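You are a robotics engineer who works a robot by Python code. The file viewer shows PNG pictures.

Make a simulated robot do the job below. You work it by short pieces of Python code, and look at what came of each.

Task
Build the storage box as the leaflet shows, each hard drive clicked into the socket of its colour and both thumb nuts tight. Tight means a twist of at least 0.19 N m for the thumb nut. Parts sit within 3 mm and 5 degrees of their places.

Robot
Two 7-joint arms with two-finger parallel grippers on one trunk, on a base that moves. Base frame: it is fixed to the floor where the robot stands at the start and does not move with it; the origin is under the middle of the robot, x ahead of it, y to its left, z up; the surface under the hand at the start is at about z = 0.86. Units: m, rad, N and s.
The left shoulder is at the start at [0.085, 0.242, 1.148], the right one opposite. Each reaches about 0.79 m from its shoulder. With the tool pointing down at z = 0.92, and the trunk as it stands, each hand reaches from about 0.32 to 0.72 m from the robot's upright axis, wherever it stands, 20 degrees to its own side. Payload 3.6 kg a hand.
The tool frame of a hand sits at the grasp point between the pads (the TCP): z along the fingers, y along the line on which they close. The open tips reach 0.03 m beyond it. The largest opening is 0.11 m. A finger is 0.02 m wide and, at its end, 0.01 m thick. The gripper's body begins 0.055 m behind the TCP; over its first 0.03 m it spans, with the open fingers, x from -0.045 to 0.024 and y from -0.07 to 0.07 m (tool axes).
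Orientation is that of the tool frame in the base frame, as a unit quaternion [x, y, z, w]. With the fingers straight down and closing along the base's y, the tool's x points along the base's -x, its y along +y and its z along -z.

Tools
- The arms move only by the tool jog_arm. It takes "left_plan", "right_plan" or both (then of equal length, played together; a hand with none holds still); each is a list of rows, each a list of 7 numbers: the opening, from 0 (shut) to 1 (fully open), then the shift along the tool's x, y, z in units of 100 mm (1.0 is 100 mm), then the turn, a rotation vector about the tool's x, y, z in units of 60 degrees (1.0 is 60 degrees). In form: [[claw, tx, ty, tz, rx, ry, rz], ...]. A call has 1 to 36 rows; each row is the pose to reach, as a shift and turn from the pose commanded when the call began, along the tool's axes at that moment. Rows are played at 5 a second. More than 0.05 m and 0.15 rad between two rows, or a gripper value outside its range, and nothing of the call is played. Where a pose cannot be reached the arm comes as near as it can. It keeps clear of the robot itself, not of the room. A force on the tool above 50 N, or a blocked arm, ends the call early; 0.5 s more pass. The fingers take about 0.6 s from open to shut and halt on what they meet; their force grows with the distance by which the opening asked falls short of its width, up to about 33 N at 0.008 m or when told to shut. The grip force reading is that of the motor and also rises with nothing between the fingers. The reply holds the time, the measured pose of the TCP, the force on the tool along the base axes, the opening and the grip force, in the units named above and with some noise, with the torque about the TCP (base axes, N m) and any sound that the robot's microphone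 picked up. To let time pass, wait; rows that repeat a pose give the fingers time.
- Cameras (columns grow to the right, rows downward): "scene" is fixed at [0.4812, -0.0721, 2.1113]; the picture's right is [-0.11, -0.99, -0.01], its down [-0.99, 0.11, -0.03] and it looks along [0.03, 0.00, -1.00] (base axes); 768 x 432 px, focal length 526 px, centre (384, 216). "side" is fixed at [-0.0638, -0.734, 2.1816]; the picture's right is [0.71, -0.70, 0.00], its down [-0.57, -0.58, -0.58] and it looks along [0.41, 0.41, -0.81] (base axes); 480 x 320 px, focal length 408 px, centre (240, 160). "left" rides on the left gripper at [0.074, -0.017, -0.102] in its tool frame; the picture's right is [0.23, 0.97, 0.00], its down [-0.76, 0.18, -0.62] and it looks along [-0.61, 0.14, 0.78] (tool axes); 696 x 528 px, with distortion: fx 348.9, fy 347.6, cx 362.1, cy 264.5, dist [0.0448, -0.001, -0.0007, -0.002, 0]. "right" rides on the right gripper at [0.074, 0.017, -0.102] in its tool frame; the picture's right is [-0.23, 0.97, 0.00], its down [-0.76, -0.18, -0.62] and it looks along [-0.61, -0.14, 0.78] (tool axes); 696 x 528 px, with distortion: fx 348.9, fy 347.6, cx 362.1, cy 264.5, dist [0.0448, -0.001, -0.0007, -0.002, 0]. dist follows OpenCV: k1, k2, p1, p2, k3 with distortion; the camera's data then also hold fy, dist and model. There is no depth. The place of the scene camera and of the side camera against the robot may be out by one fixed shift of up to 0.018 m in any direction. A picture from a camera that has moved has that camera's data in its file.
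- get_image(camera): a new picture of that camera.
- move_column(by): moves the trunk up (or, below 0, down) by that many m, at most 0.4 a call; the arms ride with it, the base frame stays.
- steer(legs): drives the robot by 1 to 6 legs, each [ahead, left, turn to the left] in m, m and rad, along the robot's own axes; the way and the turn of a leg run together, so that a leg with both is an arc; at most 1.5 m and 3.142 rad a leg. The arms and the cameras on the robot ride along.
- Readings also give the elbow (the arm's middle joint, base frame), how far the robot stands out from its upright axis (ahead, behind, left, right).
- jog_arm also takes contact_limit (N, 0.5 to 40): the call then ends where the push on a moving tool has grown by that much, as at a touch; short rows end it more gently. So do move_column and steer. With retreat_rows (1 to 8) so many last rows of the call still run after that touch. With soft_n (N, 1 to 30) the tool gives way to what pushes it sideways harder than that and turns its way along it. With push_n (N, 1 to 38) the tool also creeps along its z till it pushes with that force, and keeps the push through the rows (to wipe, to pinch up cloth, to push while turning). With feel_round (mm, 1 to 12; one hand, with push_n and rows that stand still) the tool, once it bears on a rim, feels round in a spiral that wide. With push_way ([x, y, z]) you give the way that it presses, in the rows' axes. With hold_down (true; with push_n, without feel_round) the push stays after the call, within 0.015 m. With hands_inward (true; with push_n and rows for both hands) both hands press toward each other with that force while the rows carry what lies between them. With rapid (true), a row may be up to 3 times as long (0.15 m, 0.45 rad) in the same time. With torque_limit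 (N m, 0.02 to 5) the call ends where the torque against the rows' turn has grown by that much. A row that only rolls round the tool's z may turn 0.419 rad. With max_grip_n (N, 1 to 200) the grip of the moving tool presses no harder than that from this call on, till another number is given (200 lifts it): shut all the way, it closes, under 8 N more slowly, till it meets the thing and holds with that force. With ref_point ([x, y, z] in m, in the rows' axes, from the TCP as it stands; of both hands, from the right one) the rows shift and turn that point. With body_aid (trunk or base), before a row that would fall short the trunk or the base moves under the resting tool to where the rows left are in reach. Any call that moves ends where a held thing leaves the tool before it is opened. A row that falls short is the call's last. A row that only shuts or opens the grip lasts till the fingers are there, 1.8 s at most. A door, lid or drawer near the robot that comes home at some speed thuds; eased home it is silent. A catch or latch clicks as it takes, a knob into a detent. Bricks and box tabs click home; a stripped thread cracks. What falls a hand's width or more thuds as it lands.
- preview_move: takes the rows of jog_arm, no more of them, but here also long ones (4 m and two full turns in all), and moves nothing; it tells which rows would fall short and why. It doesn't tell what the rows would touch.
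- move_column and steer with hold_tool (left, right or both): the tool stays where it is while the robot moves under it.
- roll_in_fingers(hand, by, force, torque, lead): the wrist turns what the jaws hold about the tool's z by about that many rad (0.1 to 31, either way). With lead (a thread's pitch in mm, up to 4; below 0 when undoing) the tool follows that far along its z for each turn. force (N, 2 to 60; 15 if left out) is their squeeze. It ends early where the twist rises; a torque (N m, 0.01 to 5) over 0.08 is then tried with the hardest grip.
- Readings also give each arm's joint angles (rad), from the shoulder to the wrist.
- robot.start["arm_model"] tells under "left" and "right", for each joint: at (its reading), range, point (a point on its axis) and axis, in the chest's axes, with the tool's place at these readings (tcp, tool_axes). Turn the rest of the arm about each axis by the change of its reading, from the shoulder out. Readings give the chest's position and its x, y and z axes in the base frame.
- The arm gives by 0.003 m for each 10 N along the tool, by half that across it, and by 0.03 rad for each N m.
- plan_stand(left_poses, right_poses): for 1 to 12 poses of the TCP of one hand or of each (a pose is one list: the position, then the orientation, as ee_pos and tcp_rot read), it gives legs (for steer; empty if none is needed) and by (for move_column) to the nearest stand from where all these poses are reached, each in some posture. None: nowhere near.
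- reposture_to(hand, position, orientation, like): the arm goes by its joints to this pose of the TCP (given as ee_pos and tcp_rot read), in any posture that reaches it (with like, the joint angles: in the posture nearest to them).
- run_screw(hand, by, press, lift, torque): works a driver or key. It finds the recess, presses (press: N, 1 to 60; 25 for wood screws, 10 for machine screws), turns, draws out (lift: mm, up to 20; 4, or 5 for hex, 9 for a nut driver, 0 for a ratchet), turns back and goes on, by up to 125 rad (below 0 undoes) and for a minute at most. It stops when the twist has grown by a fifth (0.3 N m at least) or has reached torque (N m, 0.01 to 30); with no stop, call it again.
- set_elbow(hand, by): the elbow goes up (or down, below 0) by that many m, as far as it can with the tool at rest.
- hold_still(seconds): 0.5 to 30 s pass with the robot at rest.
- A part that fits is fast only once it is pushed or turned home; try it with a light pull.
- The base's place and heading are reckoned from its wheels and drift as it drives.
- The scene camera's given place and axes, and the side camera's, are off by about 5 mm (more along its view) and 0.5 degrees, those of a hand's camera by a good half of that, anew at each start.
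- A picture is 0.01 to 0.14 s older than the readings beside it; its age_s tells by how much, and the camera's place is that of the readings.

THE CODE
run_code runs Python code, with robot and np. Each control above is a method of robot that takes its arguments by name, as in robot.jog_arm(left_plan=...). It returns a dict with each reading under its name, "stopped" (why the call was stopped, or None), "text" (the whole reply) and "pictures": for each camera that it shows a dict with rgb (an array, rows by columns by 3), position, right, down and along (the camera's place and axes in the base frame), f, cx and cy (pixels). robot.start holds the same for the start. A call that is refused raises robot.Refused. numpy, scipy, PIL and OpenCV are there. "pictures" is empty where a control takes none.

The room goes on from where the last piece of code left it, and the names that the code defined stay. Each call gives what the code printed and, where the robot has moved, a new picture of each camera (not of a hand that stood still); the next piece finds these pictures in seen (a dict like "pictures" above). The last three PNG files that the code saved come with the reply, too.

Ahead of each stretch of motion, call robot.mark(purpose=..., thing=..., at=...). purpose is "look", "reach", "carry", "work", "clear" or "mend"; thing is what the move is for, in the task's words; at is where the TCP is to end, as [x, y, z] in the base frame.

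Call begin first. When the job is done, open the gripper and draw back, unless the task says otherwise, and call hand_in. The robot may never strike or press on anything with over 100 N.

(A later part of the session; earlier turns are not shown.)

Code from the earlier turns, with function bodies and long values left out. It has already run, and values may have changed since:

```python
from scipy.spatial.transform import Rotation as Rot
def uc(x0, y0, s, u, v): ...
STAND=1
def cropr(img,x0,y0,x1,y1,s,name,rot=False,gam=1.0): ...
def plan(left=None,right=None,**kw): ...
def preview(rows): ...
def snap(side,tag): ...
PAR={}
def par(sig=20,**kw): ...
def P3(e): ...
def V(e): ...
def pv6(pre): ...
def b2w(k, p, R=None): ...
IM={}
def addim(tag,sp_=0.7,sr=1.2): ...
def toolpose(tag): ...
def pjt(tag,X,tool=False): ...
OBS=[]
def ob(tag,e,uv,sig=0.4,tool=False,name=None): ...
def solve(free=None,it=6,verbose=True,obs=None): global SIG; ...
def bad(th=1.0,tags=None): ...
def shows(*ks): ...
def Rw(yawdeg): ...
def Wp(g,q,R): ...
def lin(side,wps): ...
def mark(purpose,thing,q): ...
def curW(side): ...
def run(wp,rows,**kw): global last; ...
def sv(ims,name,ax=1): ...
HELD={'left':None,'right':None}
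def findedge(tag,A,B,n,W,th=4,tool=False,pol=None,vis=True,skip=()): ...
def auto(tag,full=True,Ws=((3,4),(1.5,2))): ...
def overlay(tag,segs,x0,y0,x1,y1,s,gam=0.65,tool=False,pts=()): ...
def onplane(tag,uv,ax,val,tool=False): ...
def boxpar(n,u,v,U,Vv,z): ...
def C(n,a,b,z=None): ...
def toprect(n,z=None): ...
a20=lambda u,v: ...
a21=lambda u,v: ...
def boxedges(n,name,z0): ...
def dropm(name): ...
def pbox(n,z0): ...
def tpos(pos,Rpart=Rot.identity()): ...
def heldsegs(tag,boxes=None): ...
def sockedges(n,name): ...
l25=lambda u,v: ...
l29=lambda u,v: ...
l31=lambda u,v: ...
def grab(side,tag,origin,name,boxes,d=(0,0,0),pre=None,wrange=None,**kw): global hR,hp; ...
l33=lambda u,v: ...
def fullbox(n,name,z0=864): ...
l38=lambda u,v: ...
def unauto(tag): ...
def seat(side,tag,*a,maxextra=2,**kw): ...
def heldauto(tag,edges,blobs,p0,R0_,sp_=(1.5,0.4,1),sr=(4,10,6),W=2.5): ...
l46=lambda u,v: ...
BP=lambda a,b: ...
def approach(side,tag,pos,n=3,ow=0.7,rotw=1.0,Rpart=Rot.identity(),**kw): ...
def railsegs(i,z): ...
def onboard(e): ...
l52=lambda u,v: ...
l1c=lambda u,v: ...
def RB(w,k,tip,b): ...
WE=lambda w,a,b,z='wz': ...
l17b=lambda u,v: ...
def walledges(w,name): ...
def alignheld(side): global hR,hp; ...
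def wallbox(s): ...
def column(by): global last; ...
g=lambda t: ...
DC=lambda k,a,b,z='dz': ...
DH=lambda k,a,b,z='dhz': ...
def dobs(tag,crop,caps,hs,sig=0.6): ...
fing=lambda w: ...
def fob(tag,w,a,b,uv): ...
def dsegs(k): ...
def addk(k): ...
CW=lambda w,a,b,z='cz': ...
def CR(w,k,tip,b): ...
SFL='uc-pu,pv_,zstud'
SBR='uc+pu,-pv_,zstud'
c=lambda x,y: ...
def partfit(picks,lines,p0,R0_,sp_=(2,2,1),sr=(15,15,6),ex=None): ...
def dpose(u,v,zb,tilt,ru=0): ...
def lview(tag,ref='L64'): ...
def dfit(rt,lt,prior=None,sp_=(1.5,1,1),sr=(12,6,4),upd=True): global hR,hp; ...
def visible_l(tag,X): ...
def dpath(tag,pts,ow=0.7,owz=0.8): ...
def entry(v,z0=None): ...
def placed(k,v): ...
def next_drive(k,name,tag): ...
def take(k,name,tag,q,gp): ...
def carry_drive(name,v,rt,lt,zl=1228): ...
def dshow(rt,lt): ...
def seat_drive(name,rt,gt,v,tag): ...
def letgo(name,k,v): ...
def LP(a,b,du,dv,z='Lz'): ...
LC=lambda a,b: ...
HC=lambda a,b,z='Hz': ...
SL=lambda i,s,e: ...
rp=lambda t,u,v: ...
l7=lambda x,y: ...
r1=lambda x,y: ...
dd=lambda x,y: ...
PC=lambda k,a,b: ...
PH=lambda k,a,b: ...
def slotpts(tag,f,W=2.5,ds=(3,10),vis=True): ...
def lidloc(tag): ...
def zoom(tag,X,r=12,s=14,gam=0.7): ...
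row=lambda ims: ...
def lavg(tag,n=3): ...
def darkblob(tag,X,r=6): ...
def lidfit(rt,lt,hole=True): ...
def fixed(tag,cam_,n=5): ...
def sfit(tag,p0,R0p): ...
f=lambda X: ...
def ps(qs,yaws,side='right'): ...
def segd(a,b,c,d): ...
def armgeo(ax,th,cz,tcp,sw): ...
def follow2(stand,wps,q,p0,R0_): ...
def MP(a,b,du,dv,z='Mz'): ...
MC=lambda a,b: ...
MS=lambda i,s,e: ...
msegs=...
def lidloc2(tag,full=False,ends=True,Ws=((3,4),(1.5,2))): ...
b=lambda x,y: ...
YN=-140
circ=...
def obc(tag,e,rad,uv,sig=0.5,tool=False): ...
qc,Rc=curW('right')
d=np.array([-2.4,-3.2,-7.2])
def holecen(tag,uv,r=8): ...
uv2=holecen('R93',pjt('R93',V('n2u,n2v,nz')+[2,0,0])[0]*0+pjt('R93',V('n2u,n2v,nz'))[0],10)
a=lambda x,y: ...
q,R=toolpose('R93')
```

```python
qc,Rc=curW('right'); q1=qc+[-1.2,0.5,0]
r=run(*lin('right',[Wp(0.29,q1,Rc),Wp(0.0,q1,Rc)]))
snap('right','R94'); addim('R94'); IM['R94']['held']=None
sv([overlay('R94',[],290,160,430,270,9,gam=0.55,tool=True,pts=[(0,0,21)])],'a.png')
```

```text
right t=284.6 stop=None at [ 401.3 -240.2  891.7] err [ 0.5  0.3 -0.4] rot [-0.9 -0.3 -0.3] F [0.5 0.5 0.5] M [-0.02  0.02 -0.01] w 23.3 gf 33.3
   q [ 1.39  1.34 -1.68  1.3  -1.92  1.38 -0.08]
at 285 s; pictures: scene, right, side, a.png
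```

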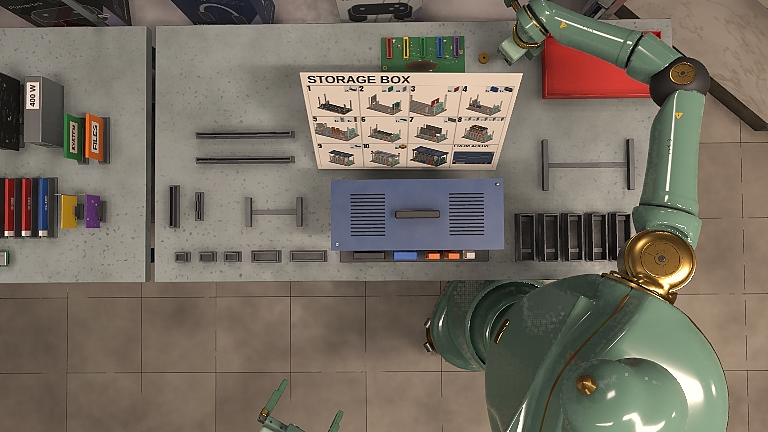

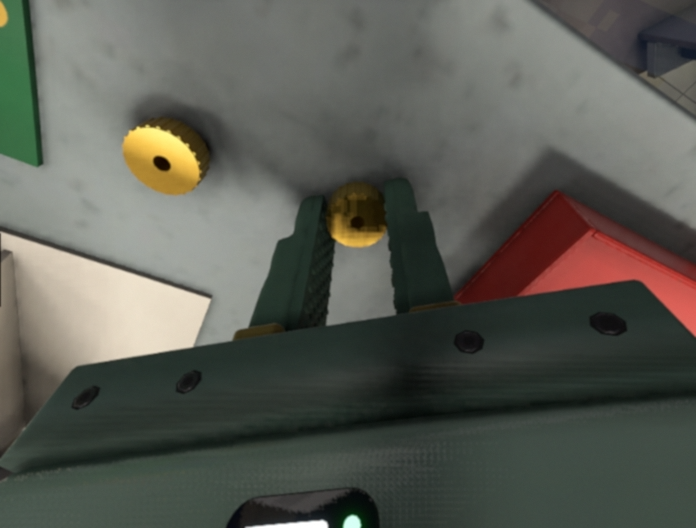

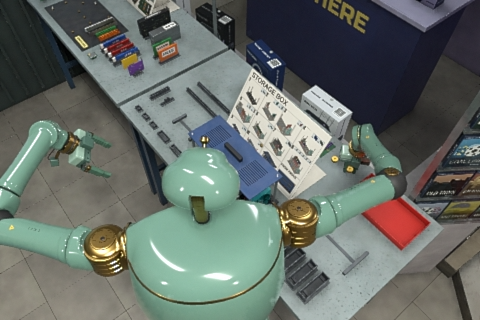

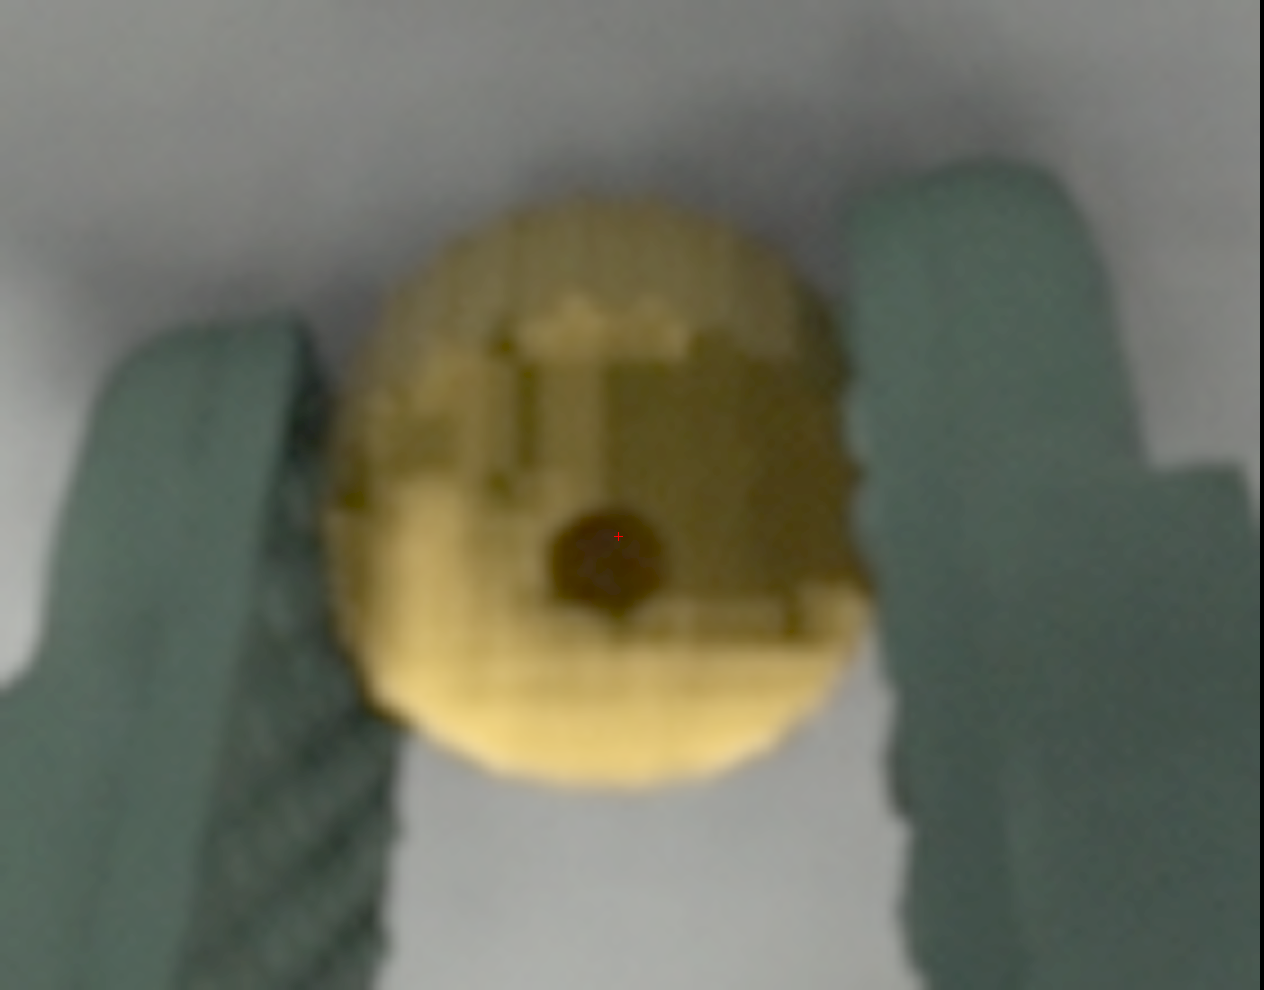

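```python
hn=onplane('R94',uc(290,160,9,607,561),2,21.2,tool=True); print(hn)
hp=hn+[0,0,10.2]; hR=Rw(0).inv(); NB=[((0,0,5.1),(11,11,5.1))]; HELD['right']=(hp,hR,NB)
YS=-60; q0=curW('right')[0]; sb=V(SBR); tq=np.array([sb[0],sb[1],sb[2]+33])-Rw(YS).apply(hp)
wps=[(0,q0+[0,-3,50],YN),(0,[335,-348,1020],YN),(0,[205,-310,1098],-130),(0,tq+[18,-20,6],YS-14),(0,tq,YS)]
wp,rows=plan(right=[Wp(*w) for w in wps],blend=[0.025,0.05,0.05,0.02],vmax=0.045,wmax=0.14)
t=preview(rows); print(t); print([b2w(STAND,p).round(0).astype(int).tolist() for g_,p,R in wp['right']])
if 'every row' in t:
    mark('carry','thumb nut',tq-[0,0,34]); r=run(wp,rows); snap('right','R95'); addim('R95',1.2,2.0); IM['R95']['held']=HELD['right']
    sv([overlay('R95',msegs,100,0,600,330,2.7,pts=[SBR])],'a.png')
    sv([overlay('R95',[],290,130,430,270,8,gam=0.55,pts=[SBR])],'b.png')
```

```text
[-1.2964 -0.8459 21.2   ]
every row is in reach
[[401, -242, 912], [395, -252, 946], [376, -283, 971], [356, -314, 995], [329, -336, 1020], [293, -336, 1045], [257, -325, 1067], [220, -311, 1087], [192, -292, 1099], [173, -273, 1104], [158, -255, 1107], [142, -237, 1110], [126, -219, 1113], [111, -201, 1116], [96, -184, 1118], [84, -171, 1117], [78, -163, 1115], [75, -160, 1114]]
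right t=289.3 stop=None at [  76.5 -160.2 1112.9] err [ 1.3  0.2 -1. ] rot [ 3.9 -1.7 -3.5] F [-0.3  0.1 -0.2] M [-0.    0.04  0.01] w 23.3 gf 32.9
   q [ 1.69  1.16 -1.26  2.38 -2.14  2.23 -0.58]
at 289 s; pictures: scene, right, side, a.png, b.png
```

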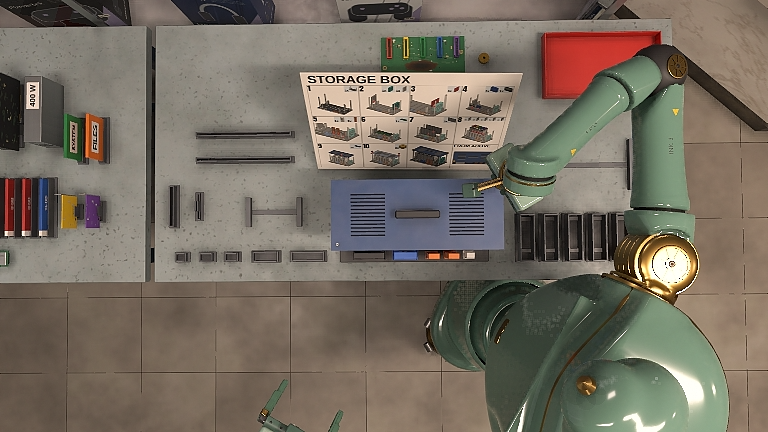

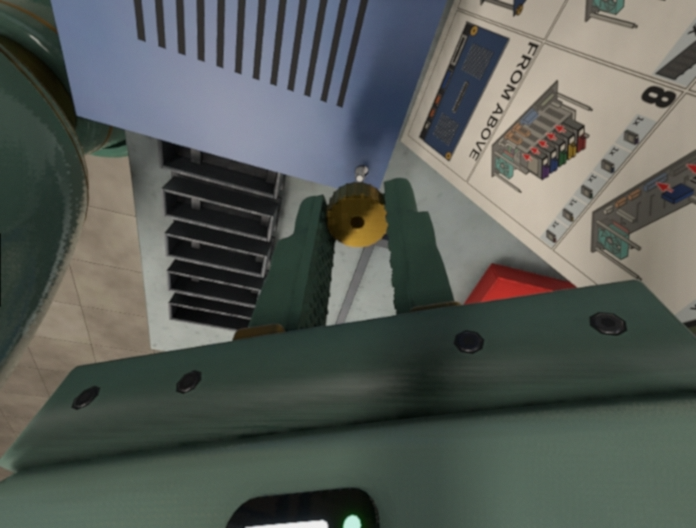

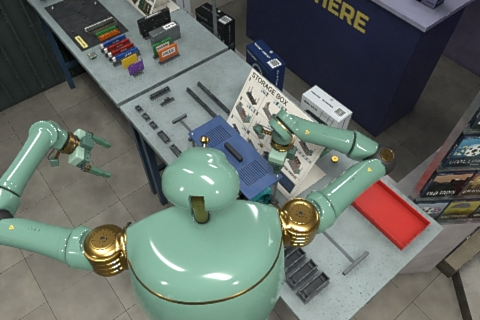

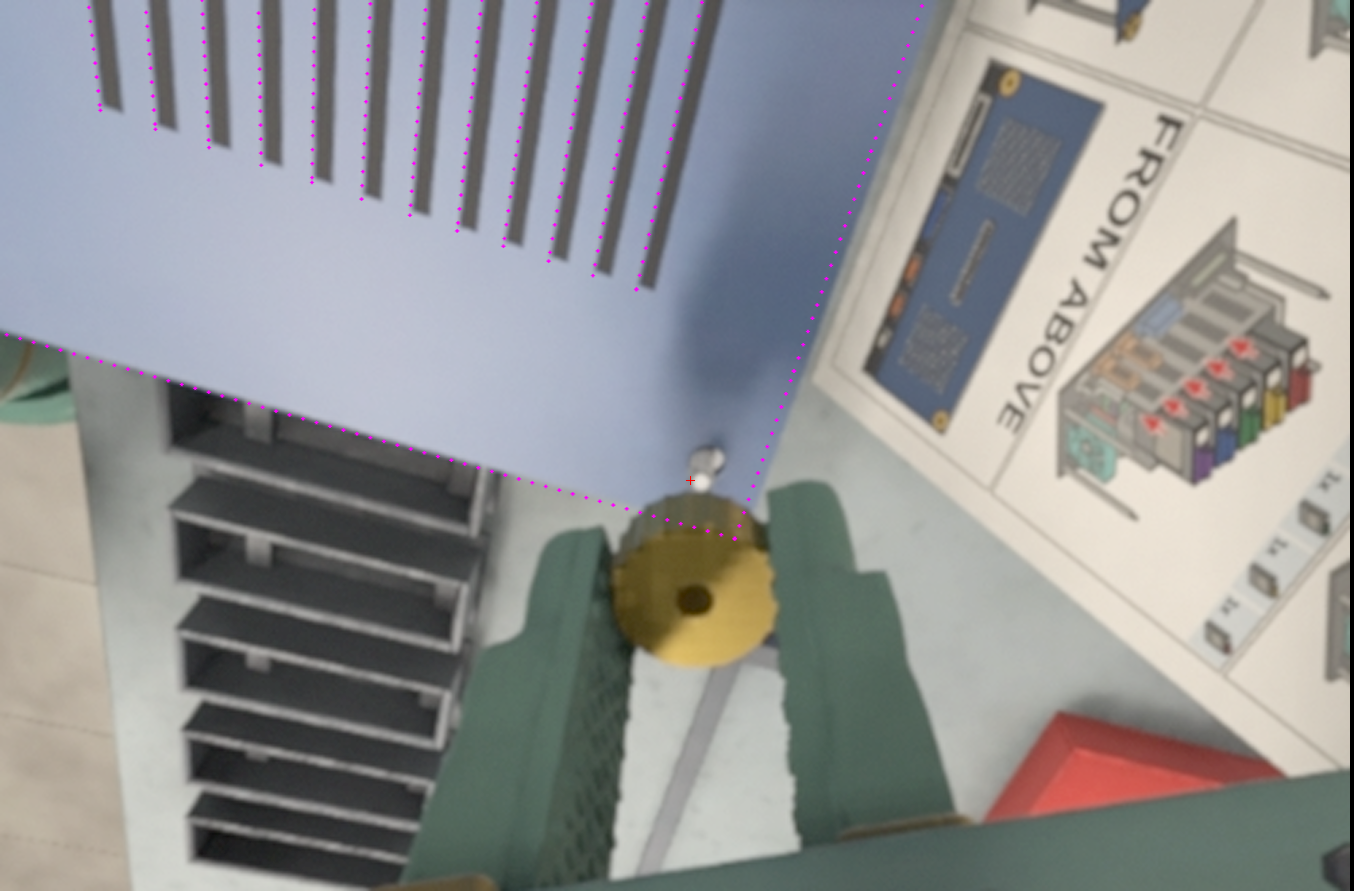

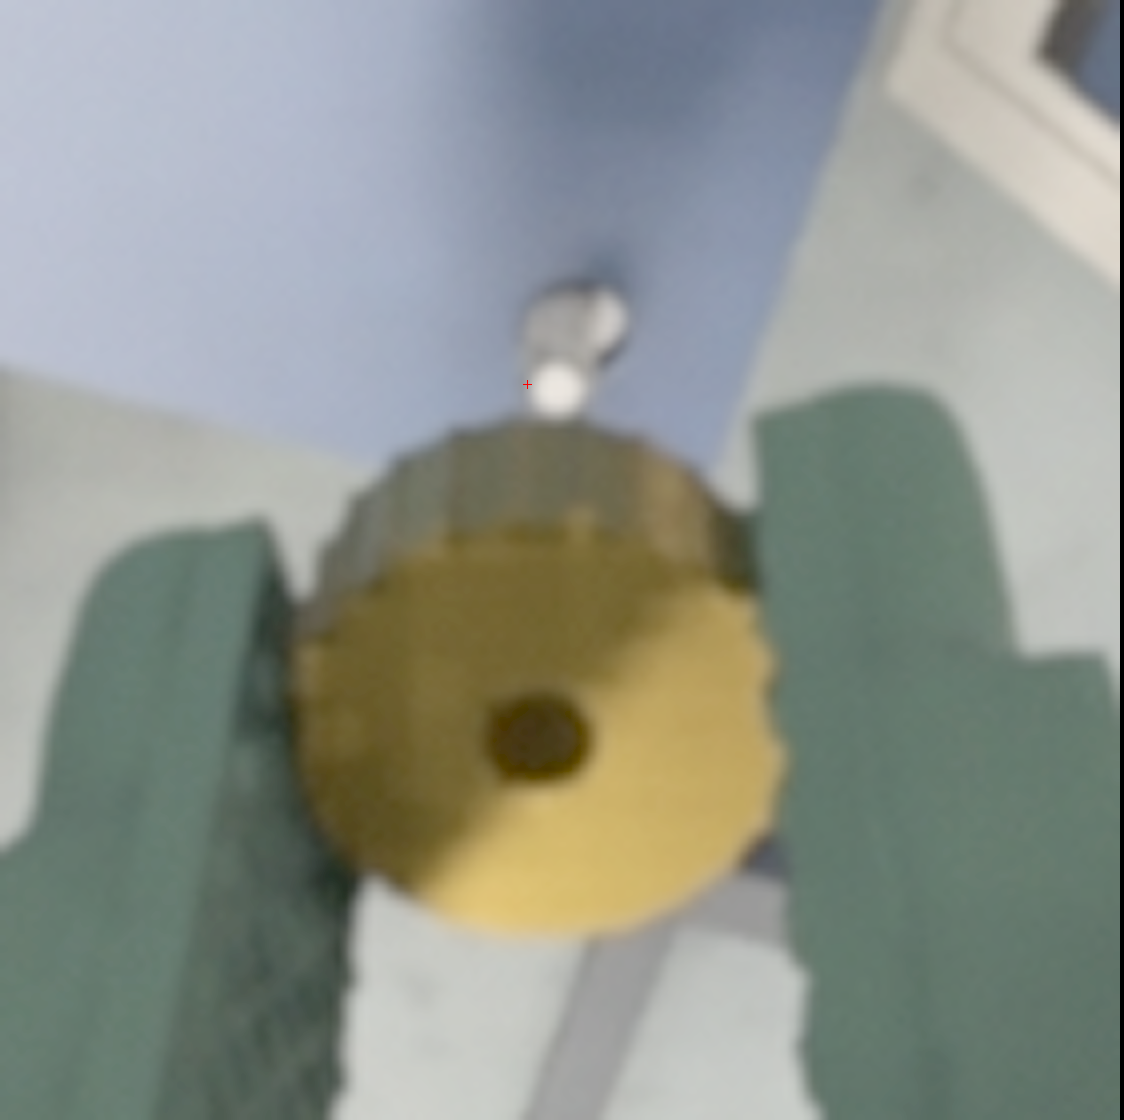

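```python
a=lambda x,y:uc(100,0,2.7,x,y)
for i,uv in((0,(111,108)),(3,(273,163)),(6,(421,212)),(9,(559,259)),(11,(646,288))): ob('R95',MS(i,-1,1),a(*uv),0.5)
ob('R95',SBR,uc(290,130,8,557,388),0.3)
solve(lambda k:k.startswith('imR95'),it=4,obs=[o for o in OBS if o['tag']=='R95']); q,R=lidloc2('R95',True); bad(0.8,['R95']); shows('Mu','Mv','Mz','Mt','zstud','uc','pu','pv_','st3x','st3y','st3t')
print([(o['name'],round(o['res'],2)) for o in OBS if o['tag']=='R95' and not o.get('auto')])
st=onplane('R95',uc(290,130,8,557,388),2,PAR['zstud'][0]); print('stud',st,V(SBR),'nut bottom',q+R.apply(hp),'cmd',curW('right')[0],'act',q)
sv([overlay('R95',msegs,100,0,600,330,2.7,pts=[SBR,'uc+pu,-pv_,Mz'])],'a.png')
lv=robot.get_image(camera='left')['pictures']['left']['rgb']; cropr(lv,200,225,300,300,10,'b.png',rot=True,gam=0.7)
```

```text
n 12 cost 4.8 last step 0.029
R95: 0 blobs 24 edge pts, rms 0.28 out 0; tool [  74.8  -161.03 1112.57] +- [0.14 0.18 0.23] xyz-rot [  3.01   3.47 -60.22] d [-1.7 -0.8 -0.3  0.6  0.8 -0.3]
R95: 0 blobs 24 edge pts, rms 0.26 out 0; tool [  74.81 -161.02 1112.61] +- [0.13 0.18 0.22] xyz-rot [  3.03   3.6  -60.22] d [-1.7 -0.8 -0.3  0.7  0.8 -0.4]
R95: 0 blobs 24 edge pts, rms 0.17 out 0; tool [  74.69 -160.74 1112.65] +- [0.13 0.18 0.22] xyz-rot [  3.46   2.8  -60.23] d [-1.4 -0.5 -0.3  0.2  0.1 -0.2]
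[]
Mu=15.91(0.21), Mv=0.47(0.16), Mz=1042.55(0.38), Mt=0.88(0.91), zstud=1049.53(0.38), uc=15.10(0.11), pu=60.05(0.08), pv_=162.05(0.10), st3x=-9.74(0.52), st3y=13.44(0.48), st3t=15.88(1.26)
[('Mu+Su+-5.5*Sp+0.135*Mt,Mv+-1*Sv1+-0.04125*Mt,Mz', np.float64(0.3)), ('Mu+Su+-5.5*Sp+0.135*Mt,Mv+-1*Sv1+-0.04125*Mt,Mz', np.float64(0.18)), ('Mu+Su+-2.5*Sp+0.135*Mt,Mv+-1*Sv1+-0.01875*Mt,Mz', np.float64(-0.31)), ('Mu+Su+-2.5*Sp+0.135*Mt,Mv+-1*Sv1+-0.01875*Mt,Mz', np.float64(0.09)), ('Mu+Su+0.5*Sp+0.135*Mt,Mv+-1*Sv1+0.00375*Mt,Mz', np.float64(-0.17)), ('Mu+Su+0.5*Sp+0.135*Mt,Mv+-1*Sv1+0.00375*Mt,Mz', np.float64(0.43)), ('Mu+Su+3.5*Sp+0.135*Mt,Mv+-1*Sv1+0.02625*Mt,Mz', np.float64(0.0)), ('Mu+Su+3.5*Sp+0.135*Mt,Mv+-1*Sv1+0.02625*Mt,Mz', np.float64(-0.02)), ('Mu+Su+5.5*Sp+0.135*Mt,Mv+-1*Sv1+0.04125*Mt,Mz', np.float64(0.22)), ('Mu+Su+5.5*Sp+0.135*Mt,Mv+-1*Sv1+0.04125*Mt,Mz', np.float64(-0.18)), ('uc+pu,-pv_,zstud', np.float64(-0.04)), ('uc+pu,-pv_,zstud', np.float64(-0.1))]
stud [  75.1863 -162.0944 1049.5308] [  75.1553 -162.0517 1049.5308] nut bottom [  74.6488 -162.153  1081.2487] cmd [  75.1357 -160.5152 1113.4958] act [  74.6887 -160.7379 1112.655 ]
at 289 s; pictures: a.png, b.png
```

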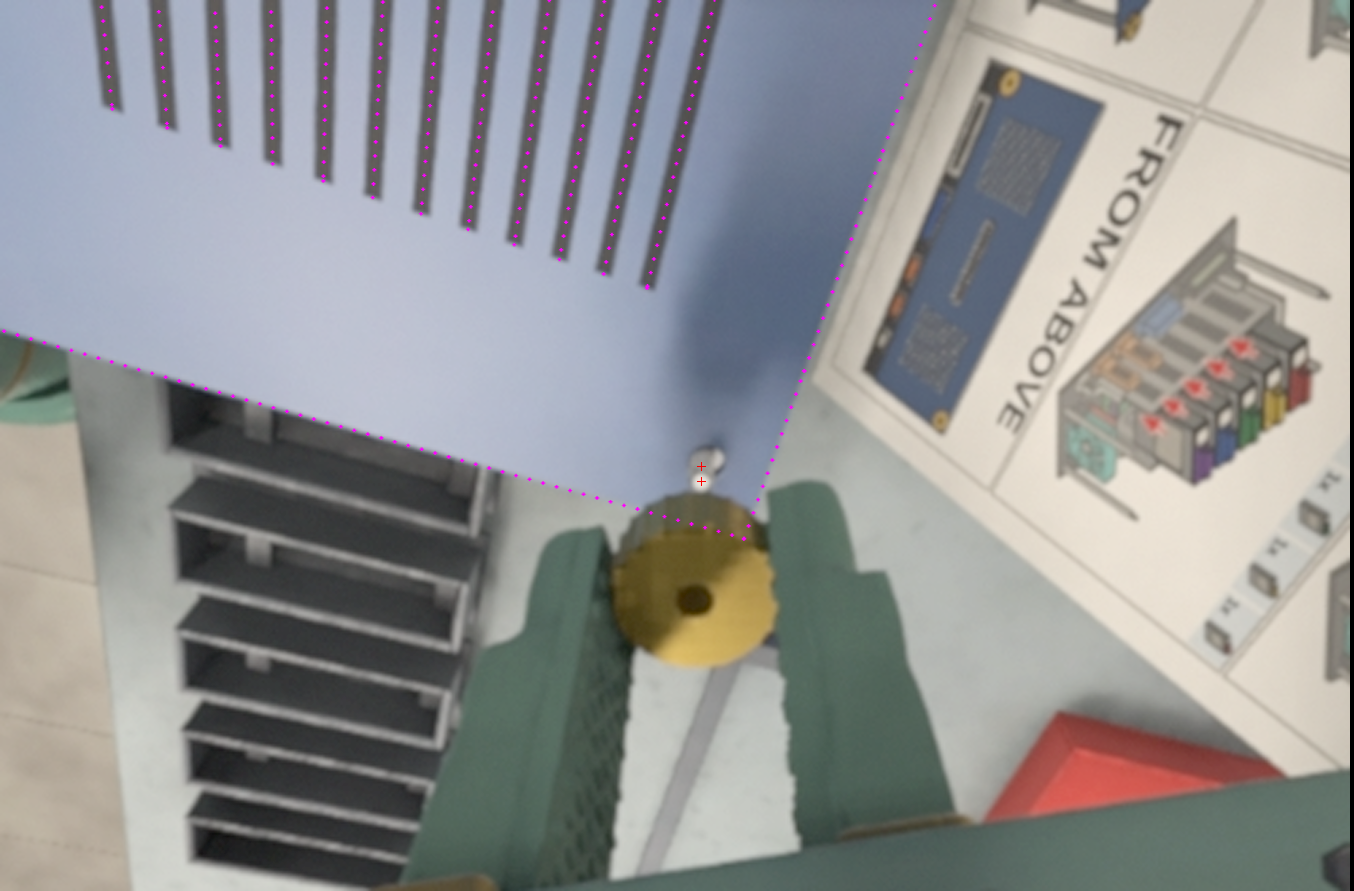

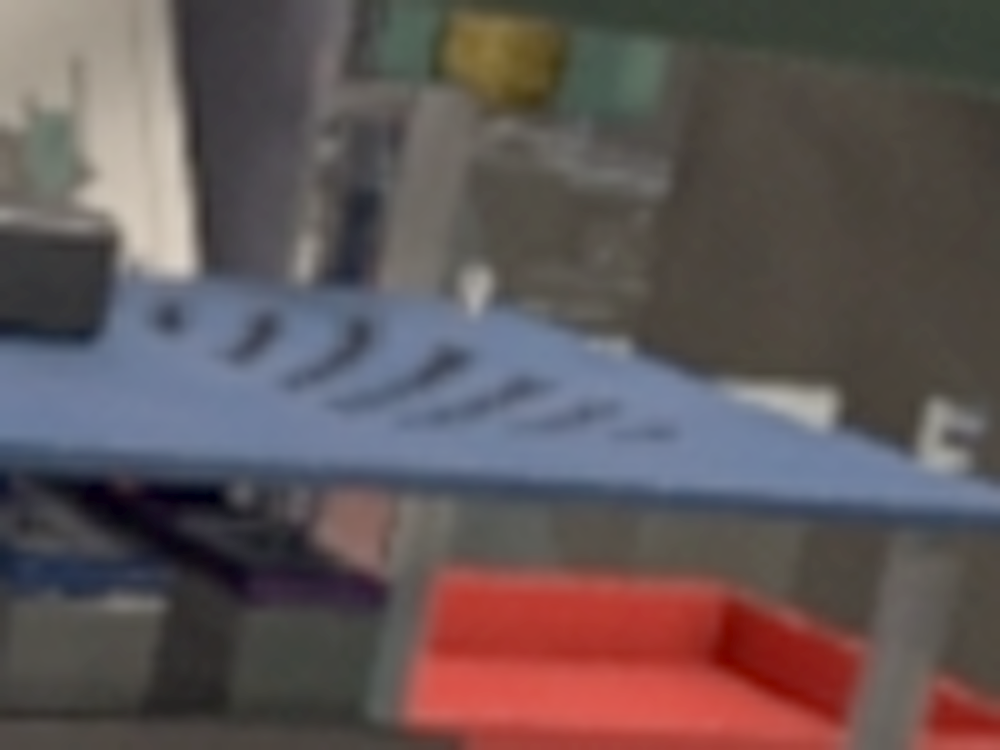

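```python
def studzoom(t,e):
    c=V(e); b_=np.array([c[0],c[1],PAR['Mz'][0]]); uv=pjt(t,c)[0]; x0,y0=int(uv[0])-20,int(uv[1])-22
    print(t,(x0,y0,16),'px per mm',pjt(t,c+[0,0,1])[0]-uv)
    return np.concatenate([overlay(t,[],x0,y0,x0+36,y0+36,16,gam=0.8),overlay(t,circ(b_,3.0,10)+circ(c,2.0,6),x0,y0,x0+36,y0+36,16,gam=0.8,pts=[c,b_])],1)
sv([studzoom('R95',SBR),studzoom('R91',SFL)],'a.png',ax=0)
print([(o['tag'],round(o['res'],1)) for o in OBS if 'zstud' in o['name']])
sv([row([zoom('L90',SFL,14,20),zoom('L90','uc-pu,pv_,Mz',14,20)])],'b.png')
```

```text
R95 (339, 155, 16) px per mm [-0.0157  0.8604]
R91 (566, 79, 16) px per mm [1.13   0.6156]
[('R0', np.float64(0.0)), ('R0', np.float64(-0.2)), ('S', np.float64(-0.4)), ('S', np.float64(0.4)), ('R1', np.float64(-0.3)), ('R1', np.float64(0.1)), ('S', np.float64(1.0)), ('S', np.float64(-0.7)), ('L15', np.float64(0.0)), ('L15', np.float64(-0.3)), ('R64', np.float64(-0.2)), ('R64', np.float64(0.1)), ('L64', np.float64(0.1)), ('L64', np.float64(-0.5)), ('R84', np.float64(-0.7)), ('R84', np.float64(0.8)), ('R91', np.float64(0.1)), ('R91', np.float64(0.1)), ('R95', np.float64(-0.0)), ('R95', np.float64(-0.1))]
uc-pu,pv_,zstud (246, 187, 20) [295. 284.]
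uc-pu,pv_,Mz (248, 178, 20) [292. 292.]
at 289 s; pictures: a.png, b.png
```

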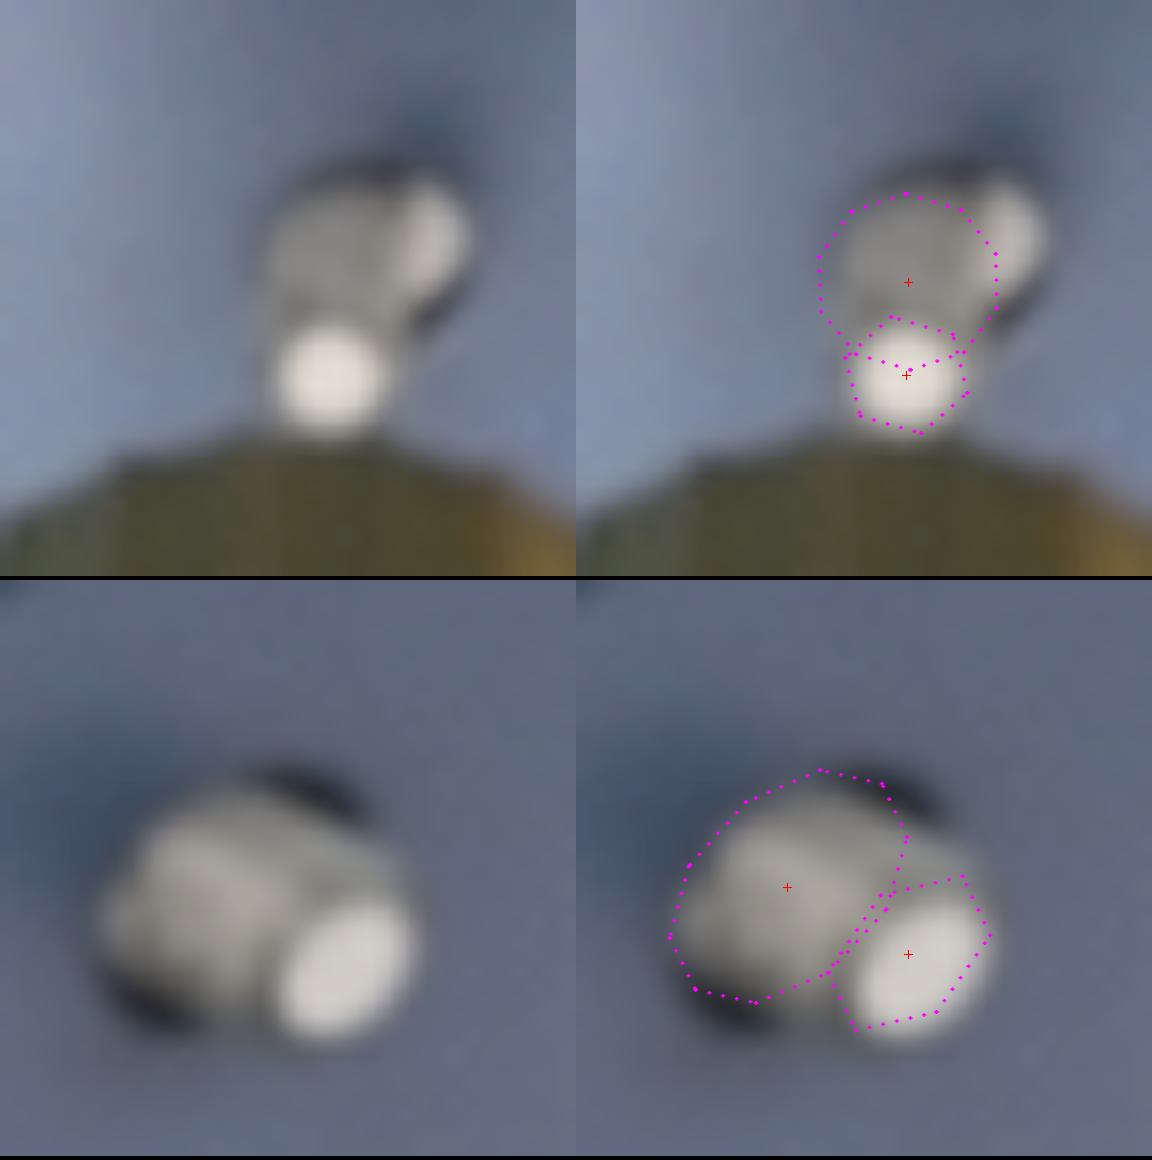

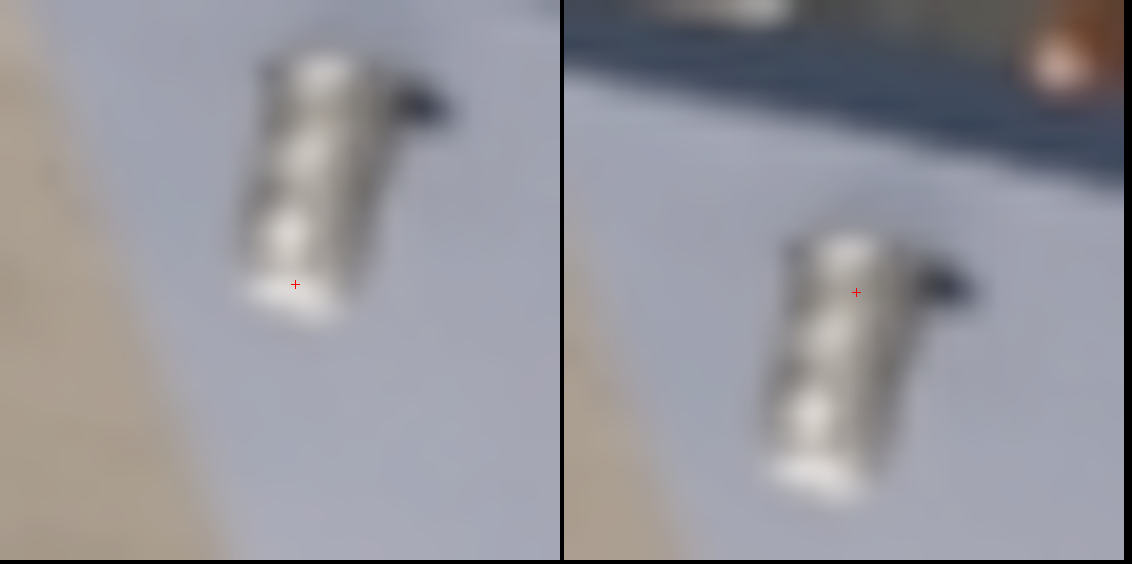

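```python
par(0.08,zstud=1051.2,Mz=1042.3)
OBS[:]=[o for o in OBS if not(o['tag']=='S' and 'zstud' in o['name']) and not (o['tag']=='R91' and 'zstud' in o['name'])]
ob('R91',SFL,uc(566,79,16,345,968-580),0.3)
solve(); q,R=lidloc2('R95',True); shows('Mu','Mv','Mz','Mt','zstud','uc','pu','pv_')
stB=onplane('R95',uc(339,155,16,331,379),2,PAR['zstud'][0]); nb=q+R.apply(hp); print('stud',stB,V(SBR),'nut bottom',nb,'cmd',curW('right')[0],'act',q)
qc,Rc=curW('right'); d=stB+[0,0,3.5]-nb; d[:2]+=0.5*(q-qc)[:2]*0; print(d)
Rn=Rot.from_rotvec([-0.0015,0.001,0])*Rc
r=run(*lin('right',[Wp(0.0,qc+d*[0.8,0.8,0.3],Rn),Wp(0.0,qc+d*[1,1,0.75],Rn),Wp(0.0,qc+d,Rn)]))
snap('right','R96'); addim('R96',1.2,1.5); IM['R96']['held']=HELD['right']
def slotends(tag,s,W=2.5):
    OBS[:]=[o for o in OBS if not(o['tag']==tag and o.get('auto')=='e')]; n=0
    for i in range(12):
        A=MP(f'Su+{i-5.5}*Sp-0.6',f'{s}*Sv1',(i-5.5)*7.5,s*135); B=MP(f'Su+{i-5.5}*Sp+0.6',f'{s}*Sv1',(i-5.5)*7.5,s*135)
        for o in findedge(tag,A,B,1,W,th=3): o['auto']='e'; OBS.append(o); n+=1
    return n
def loc(tag,s,full=False):
    lidloc2(tag); n=slotends(tag,s); q,R=auto(tag,full,((1.5,2),)); print('  ends',n); return q,R
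q,R=loc('R96',-1); nb=q+R.apply(hp); print('nut bottom - stud',nb-stB)
sv([overlay('R96',msegs,100,0,600,330,2.7,pts=[SBR])],'a.png')
```

```text
n 2558 cost 1022.0 last step 0.008
R95: 0 blobs 24 edge pts, rms 0.16 out 0; tool [  74.87 -161.22 1112.24] +- [0.13 0.18 0.22] xyz-rot [  3.8    2.49 -60.29] d [-1.4 -0.9 -0.7  0.1 -0.4 -0.5]
R95: 0 blobs 24 edge pts, rms 0.16 out 0; tool [  74.86 -161.22 1112.24] +- [0.13 0.18 0.22] xyz-rot [  3.82   2.48 -60.29] d [-1.4 -0.9 -0.7  0.1 -0.4 -0.5]
R95: 0 blobs 24 edge pts, rms 0.16 out 0; tool [  74.85 -161.22 1112.23] +- [0.13 0.18 0.22] xyz-rot [  3.81   2.5  -60.29] d [-1.4 -0.9 -0.7  0.2 -0.4 -0.5]
Mu=16.20(0.16), Mv=0.29(0.12), Mz=1042.35(0.08), Mt=0.01(0.77), zstud=1051.12(0.08), uc=15.09(0.11), pu=60.07(0.08), pv_=161.99(0.10)
stud [  75.2534 -162.0064 1051.1164] [  75.1665 -161.9918 1051.1164] nut bottom [  74.8275 -162.6346 1080.8276] cmd [  75.271  -160.5544 1113.4958] act [  74.8546 -161.2169 1112.2338]
[  0.4259   0.6281 -26.2112]
right t=290.1 stop=None at [  76.8 -160.6 1086.2] err [ 1.1 -0.7 -1.1] rot [ 4.2 -2.  -2.4] F [-0.3 -0.3 -0.2] M [-0.02  0.03 -0.03] w 23.3 gf 33.0
   q [ 1.62  1.17 -1.29  2.4  -2.18  2.16 -0.54]
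R96: 0 blobs 20 edge pts, rms 0.11 out 0; tool [  75.14 -161.32 1085.88] +- [0.13 0.21 0.22] xyz-rot [  3.02   2.62 -60.22] d [-1.6 -0.7 -0.3 -0.1  0.   0.2]
R96: 0 blobs 20 edge pts, rms 0.09 out 0; tool [  75.17 -161.32 1085.87] +- [0.1 0.2 0.2] xyz-rot [  2.86   2.65 -60.23] d [-1.6 -0.7 -0.3 -0.2  0.2  0.2]
R96: 0 blobs 20 edge pts, rms 0.09 out 0; tool [  75.17 -161.32 1085.87] +- [0.1 0.2 0.2] xyz-rot [  2.86   2.65 -60.23] d [-1.6 -0.7 -0.3 -0.2  0.2  0.2]
R96: 0 blobs 20 edge pts, rms 0.09 out 0; tool [  75.15 -161.37 1085.86] +- [0.09 0.13 0.19] xyz-rot [  2.93   2.69 -60.24] d [-1.6 -0.8 -0.3 -0.1  0.1 -0.1]
  ends 12
nut bottom - stud [-0.1545 -0.7854  3.3332]
at 290 s; pictures: scene, right, side, a.png
```

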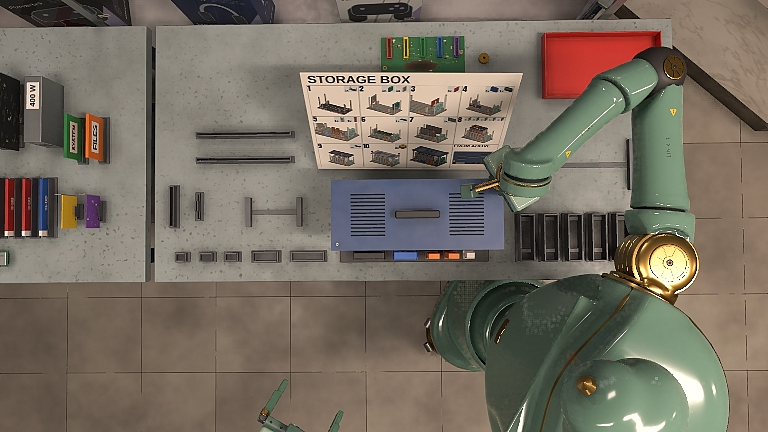

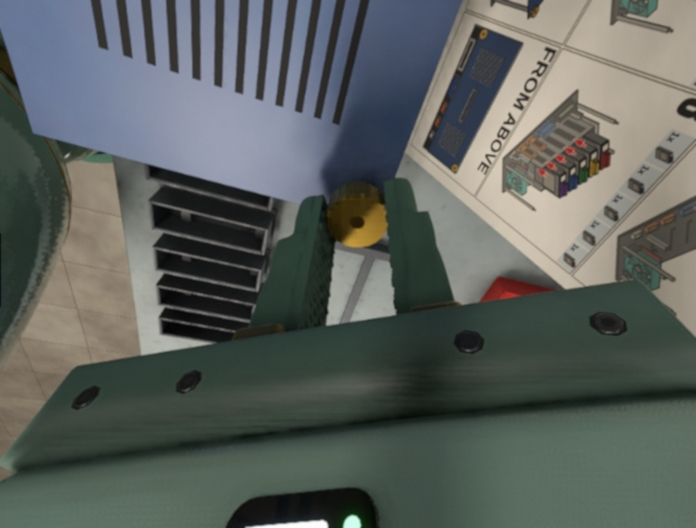

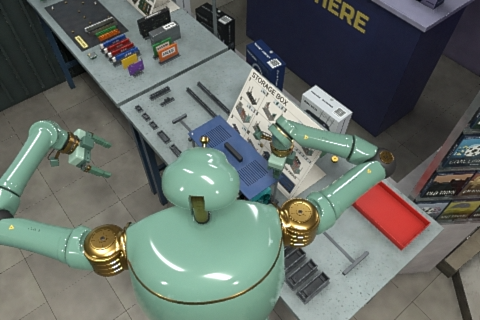

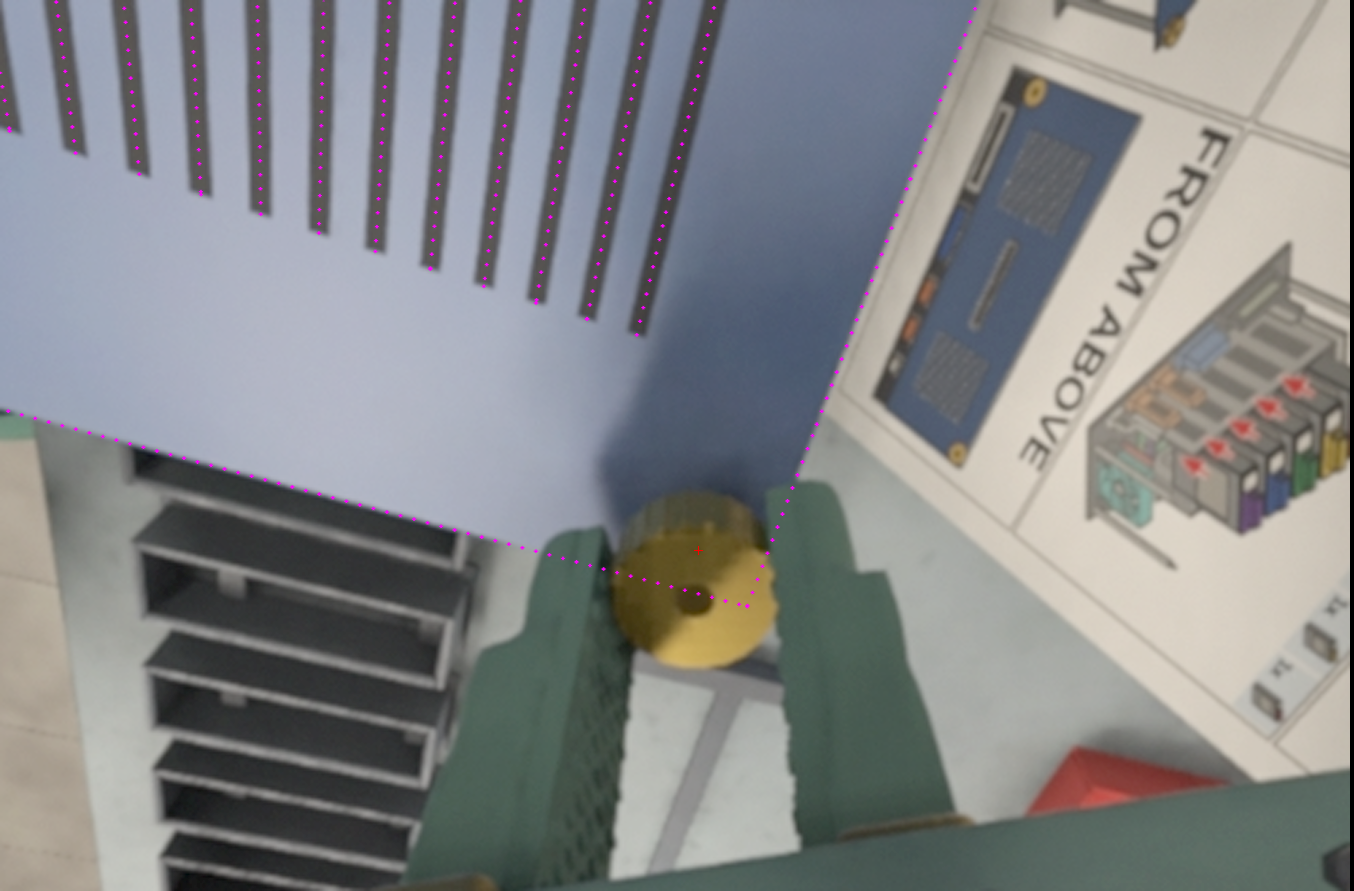

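```python
qc,Rc=curW('right')
r=run(*lin('right',[Wp(0.0,qc+[0.15,0.8,-d],Rc) for d in(1.2,2.5,3.7,4.9,6.1,7.3,8.5)]),contact_limit=4)
snap('right','R97'); addim('R97',1.2,1.5); IM['R97']['held']=HELD['right']
q,R=loc('R97',-1); nb=q+R.apply(hp); print('nut bottom - stud',nb-stB)
sv([overlay('R97',[],290,160,430,270,8,gam=0.55,tool=True,pts=[hp-[0,0,10.2]])],'a.png')
lv=robot.get_image(camera='left')['pictures']['left']['rgb']; cropr(lv,220,240,290,295,14,'b.png',rot=True,gam=0.7)
```

```text
right t=292.1 stop=stopped in row 7 (right hand): the force on the tool changed by as much as was asked; the commanded pose now lies on the row's line, as far along as the tool got at [  75.8 -161.3 1080.9] err [-0.3 -2.   2.4] rot [ 3.9 -2.8 -3.2] F [0.1 0.1 0.9] M [0.03 0.03 0.02] w 23.3 gf 33.4
   q [ 1.6   1.18 -1.29  2.41 -2.19  2.14 -0.53]
  >> ["stopped in row 7 (right hand): the force on the tool changed by as much as was asked; the commanded pose now lies on the row's line, as far along as the tool got"]
R97: 0 blobs 19 edge pts, rms 0.18 out 0; tool [  74.38 -161.56 1080.27] +- [0.13 0.21 0.23] xyz-rot [  4.49   2.8  -60.29] d [-1.4 -0.3 -0.6 -0.   0.1  0.2]
R97: 0 blobs 19 edge pts, rms 0.15 out 0; tool [  74.38 -161.55 1080.29] +- [0.1  0.2  0.19] xyz-rot [  4.44   2.84 -60.29] d [-1.4 -0.2 -0.6 -0.   0.2  0.2]
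R97: 0 blobs 19 edge pts, rms 0.15 out 0; tool [  74.38 -161.54 1080.29] +- [0.1  0.2  0.19] xyz-rot [  4.45   2.84 -60.29] d [-1.4 -0.2 -0.6 -0.   0.2  0.2]
R97: 0 blobs 19 edge pts, rms 0.13 out 0; tool [  74.38 -161.55 1080.29] +- [0.09 0.12 0.18] xyz-rot [  4.48   2.8  -60.3 ] d [-1.4 -0.2 -0.6 -0.   0.2  0.1]
  ends 12
nut bottom - stud [-0.892  -0.9435 -2.2332]
at 292 s; pictures: scene, right, side, a.png, b.png
```

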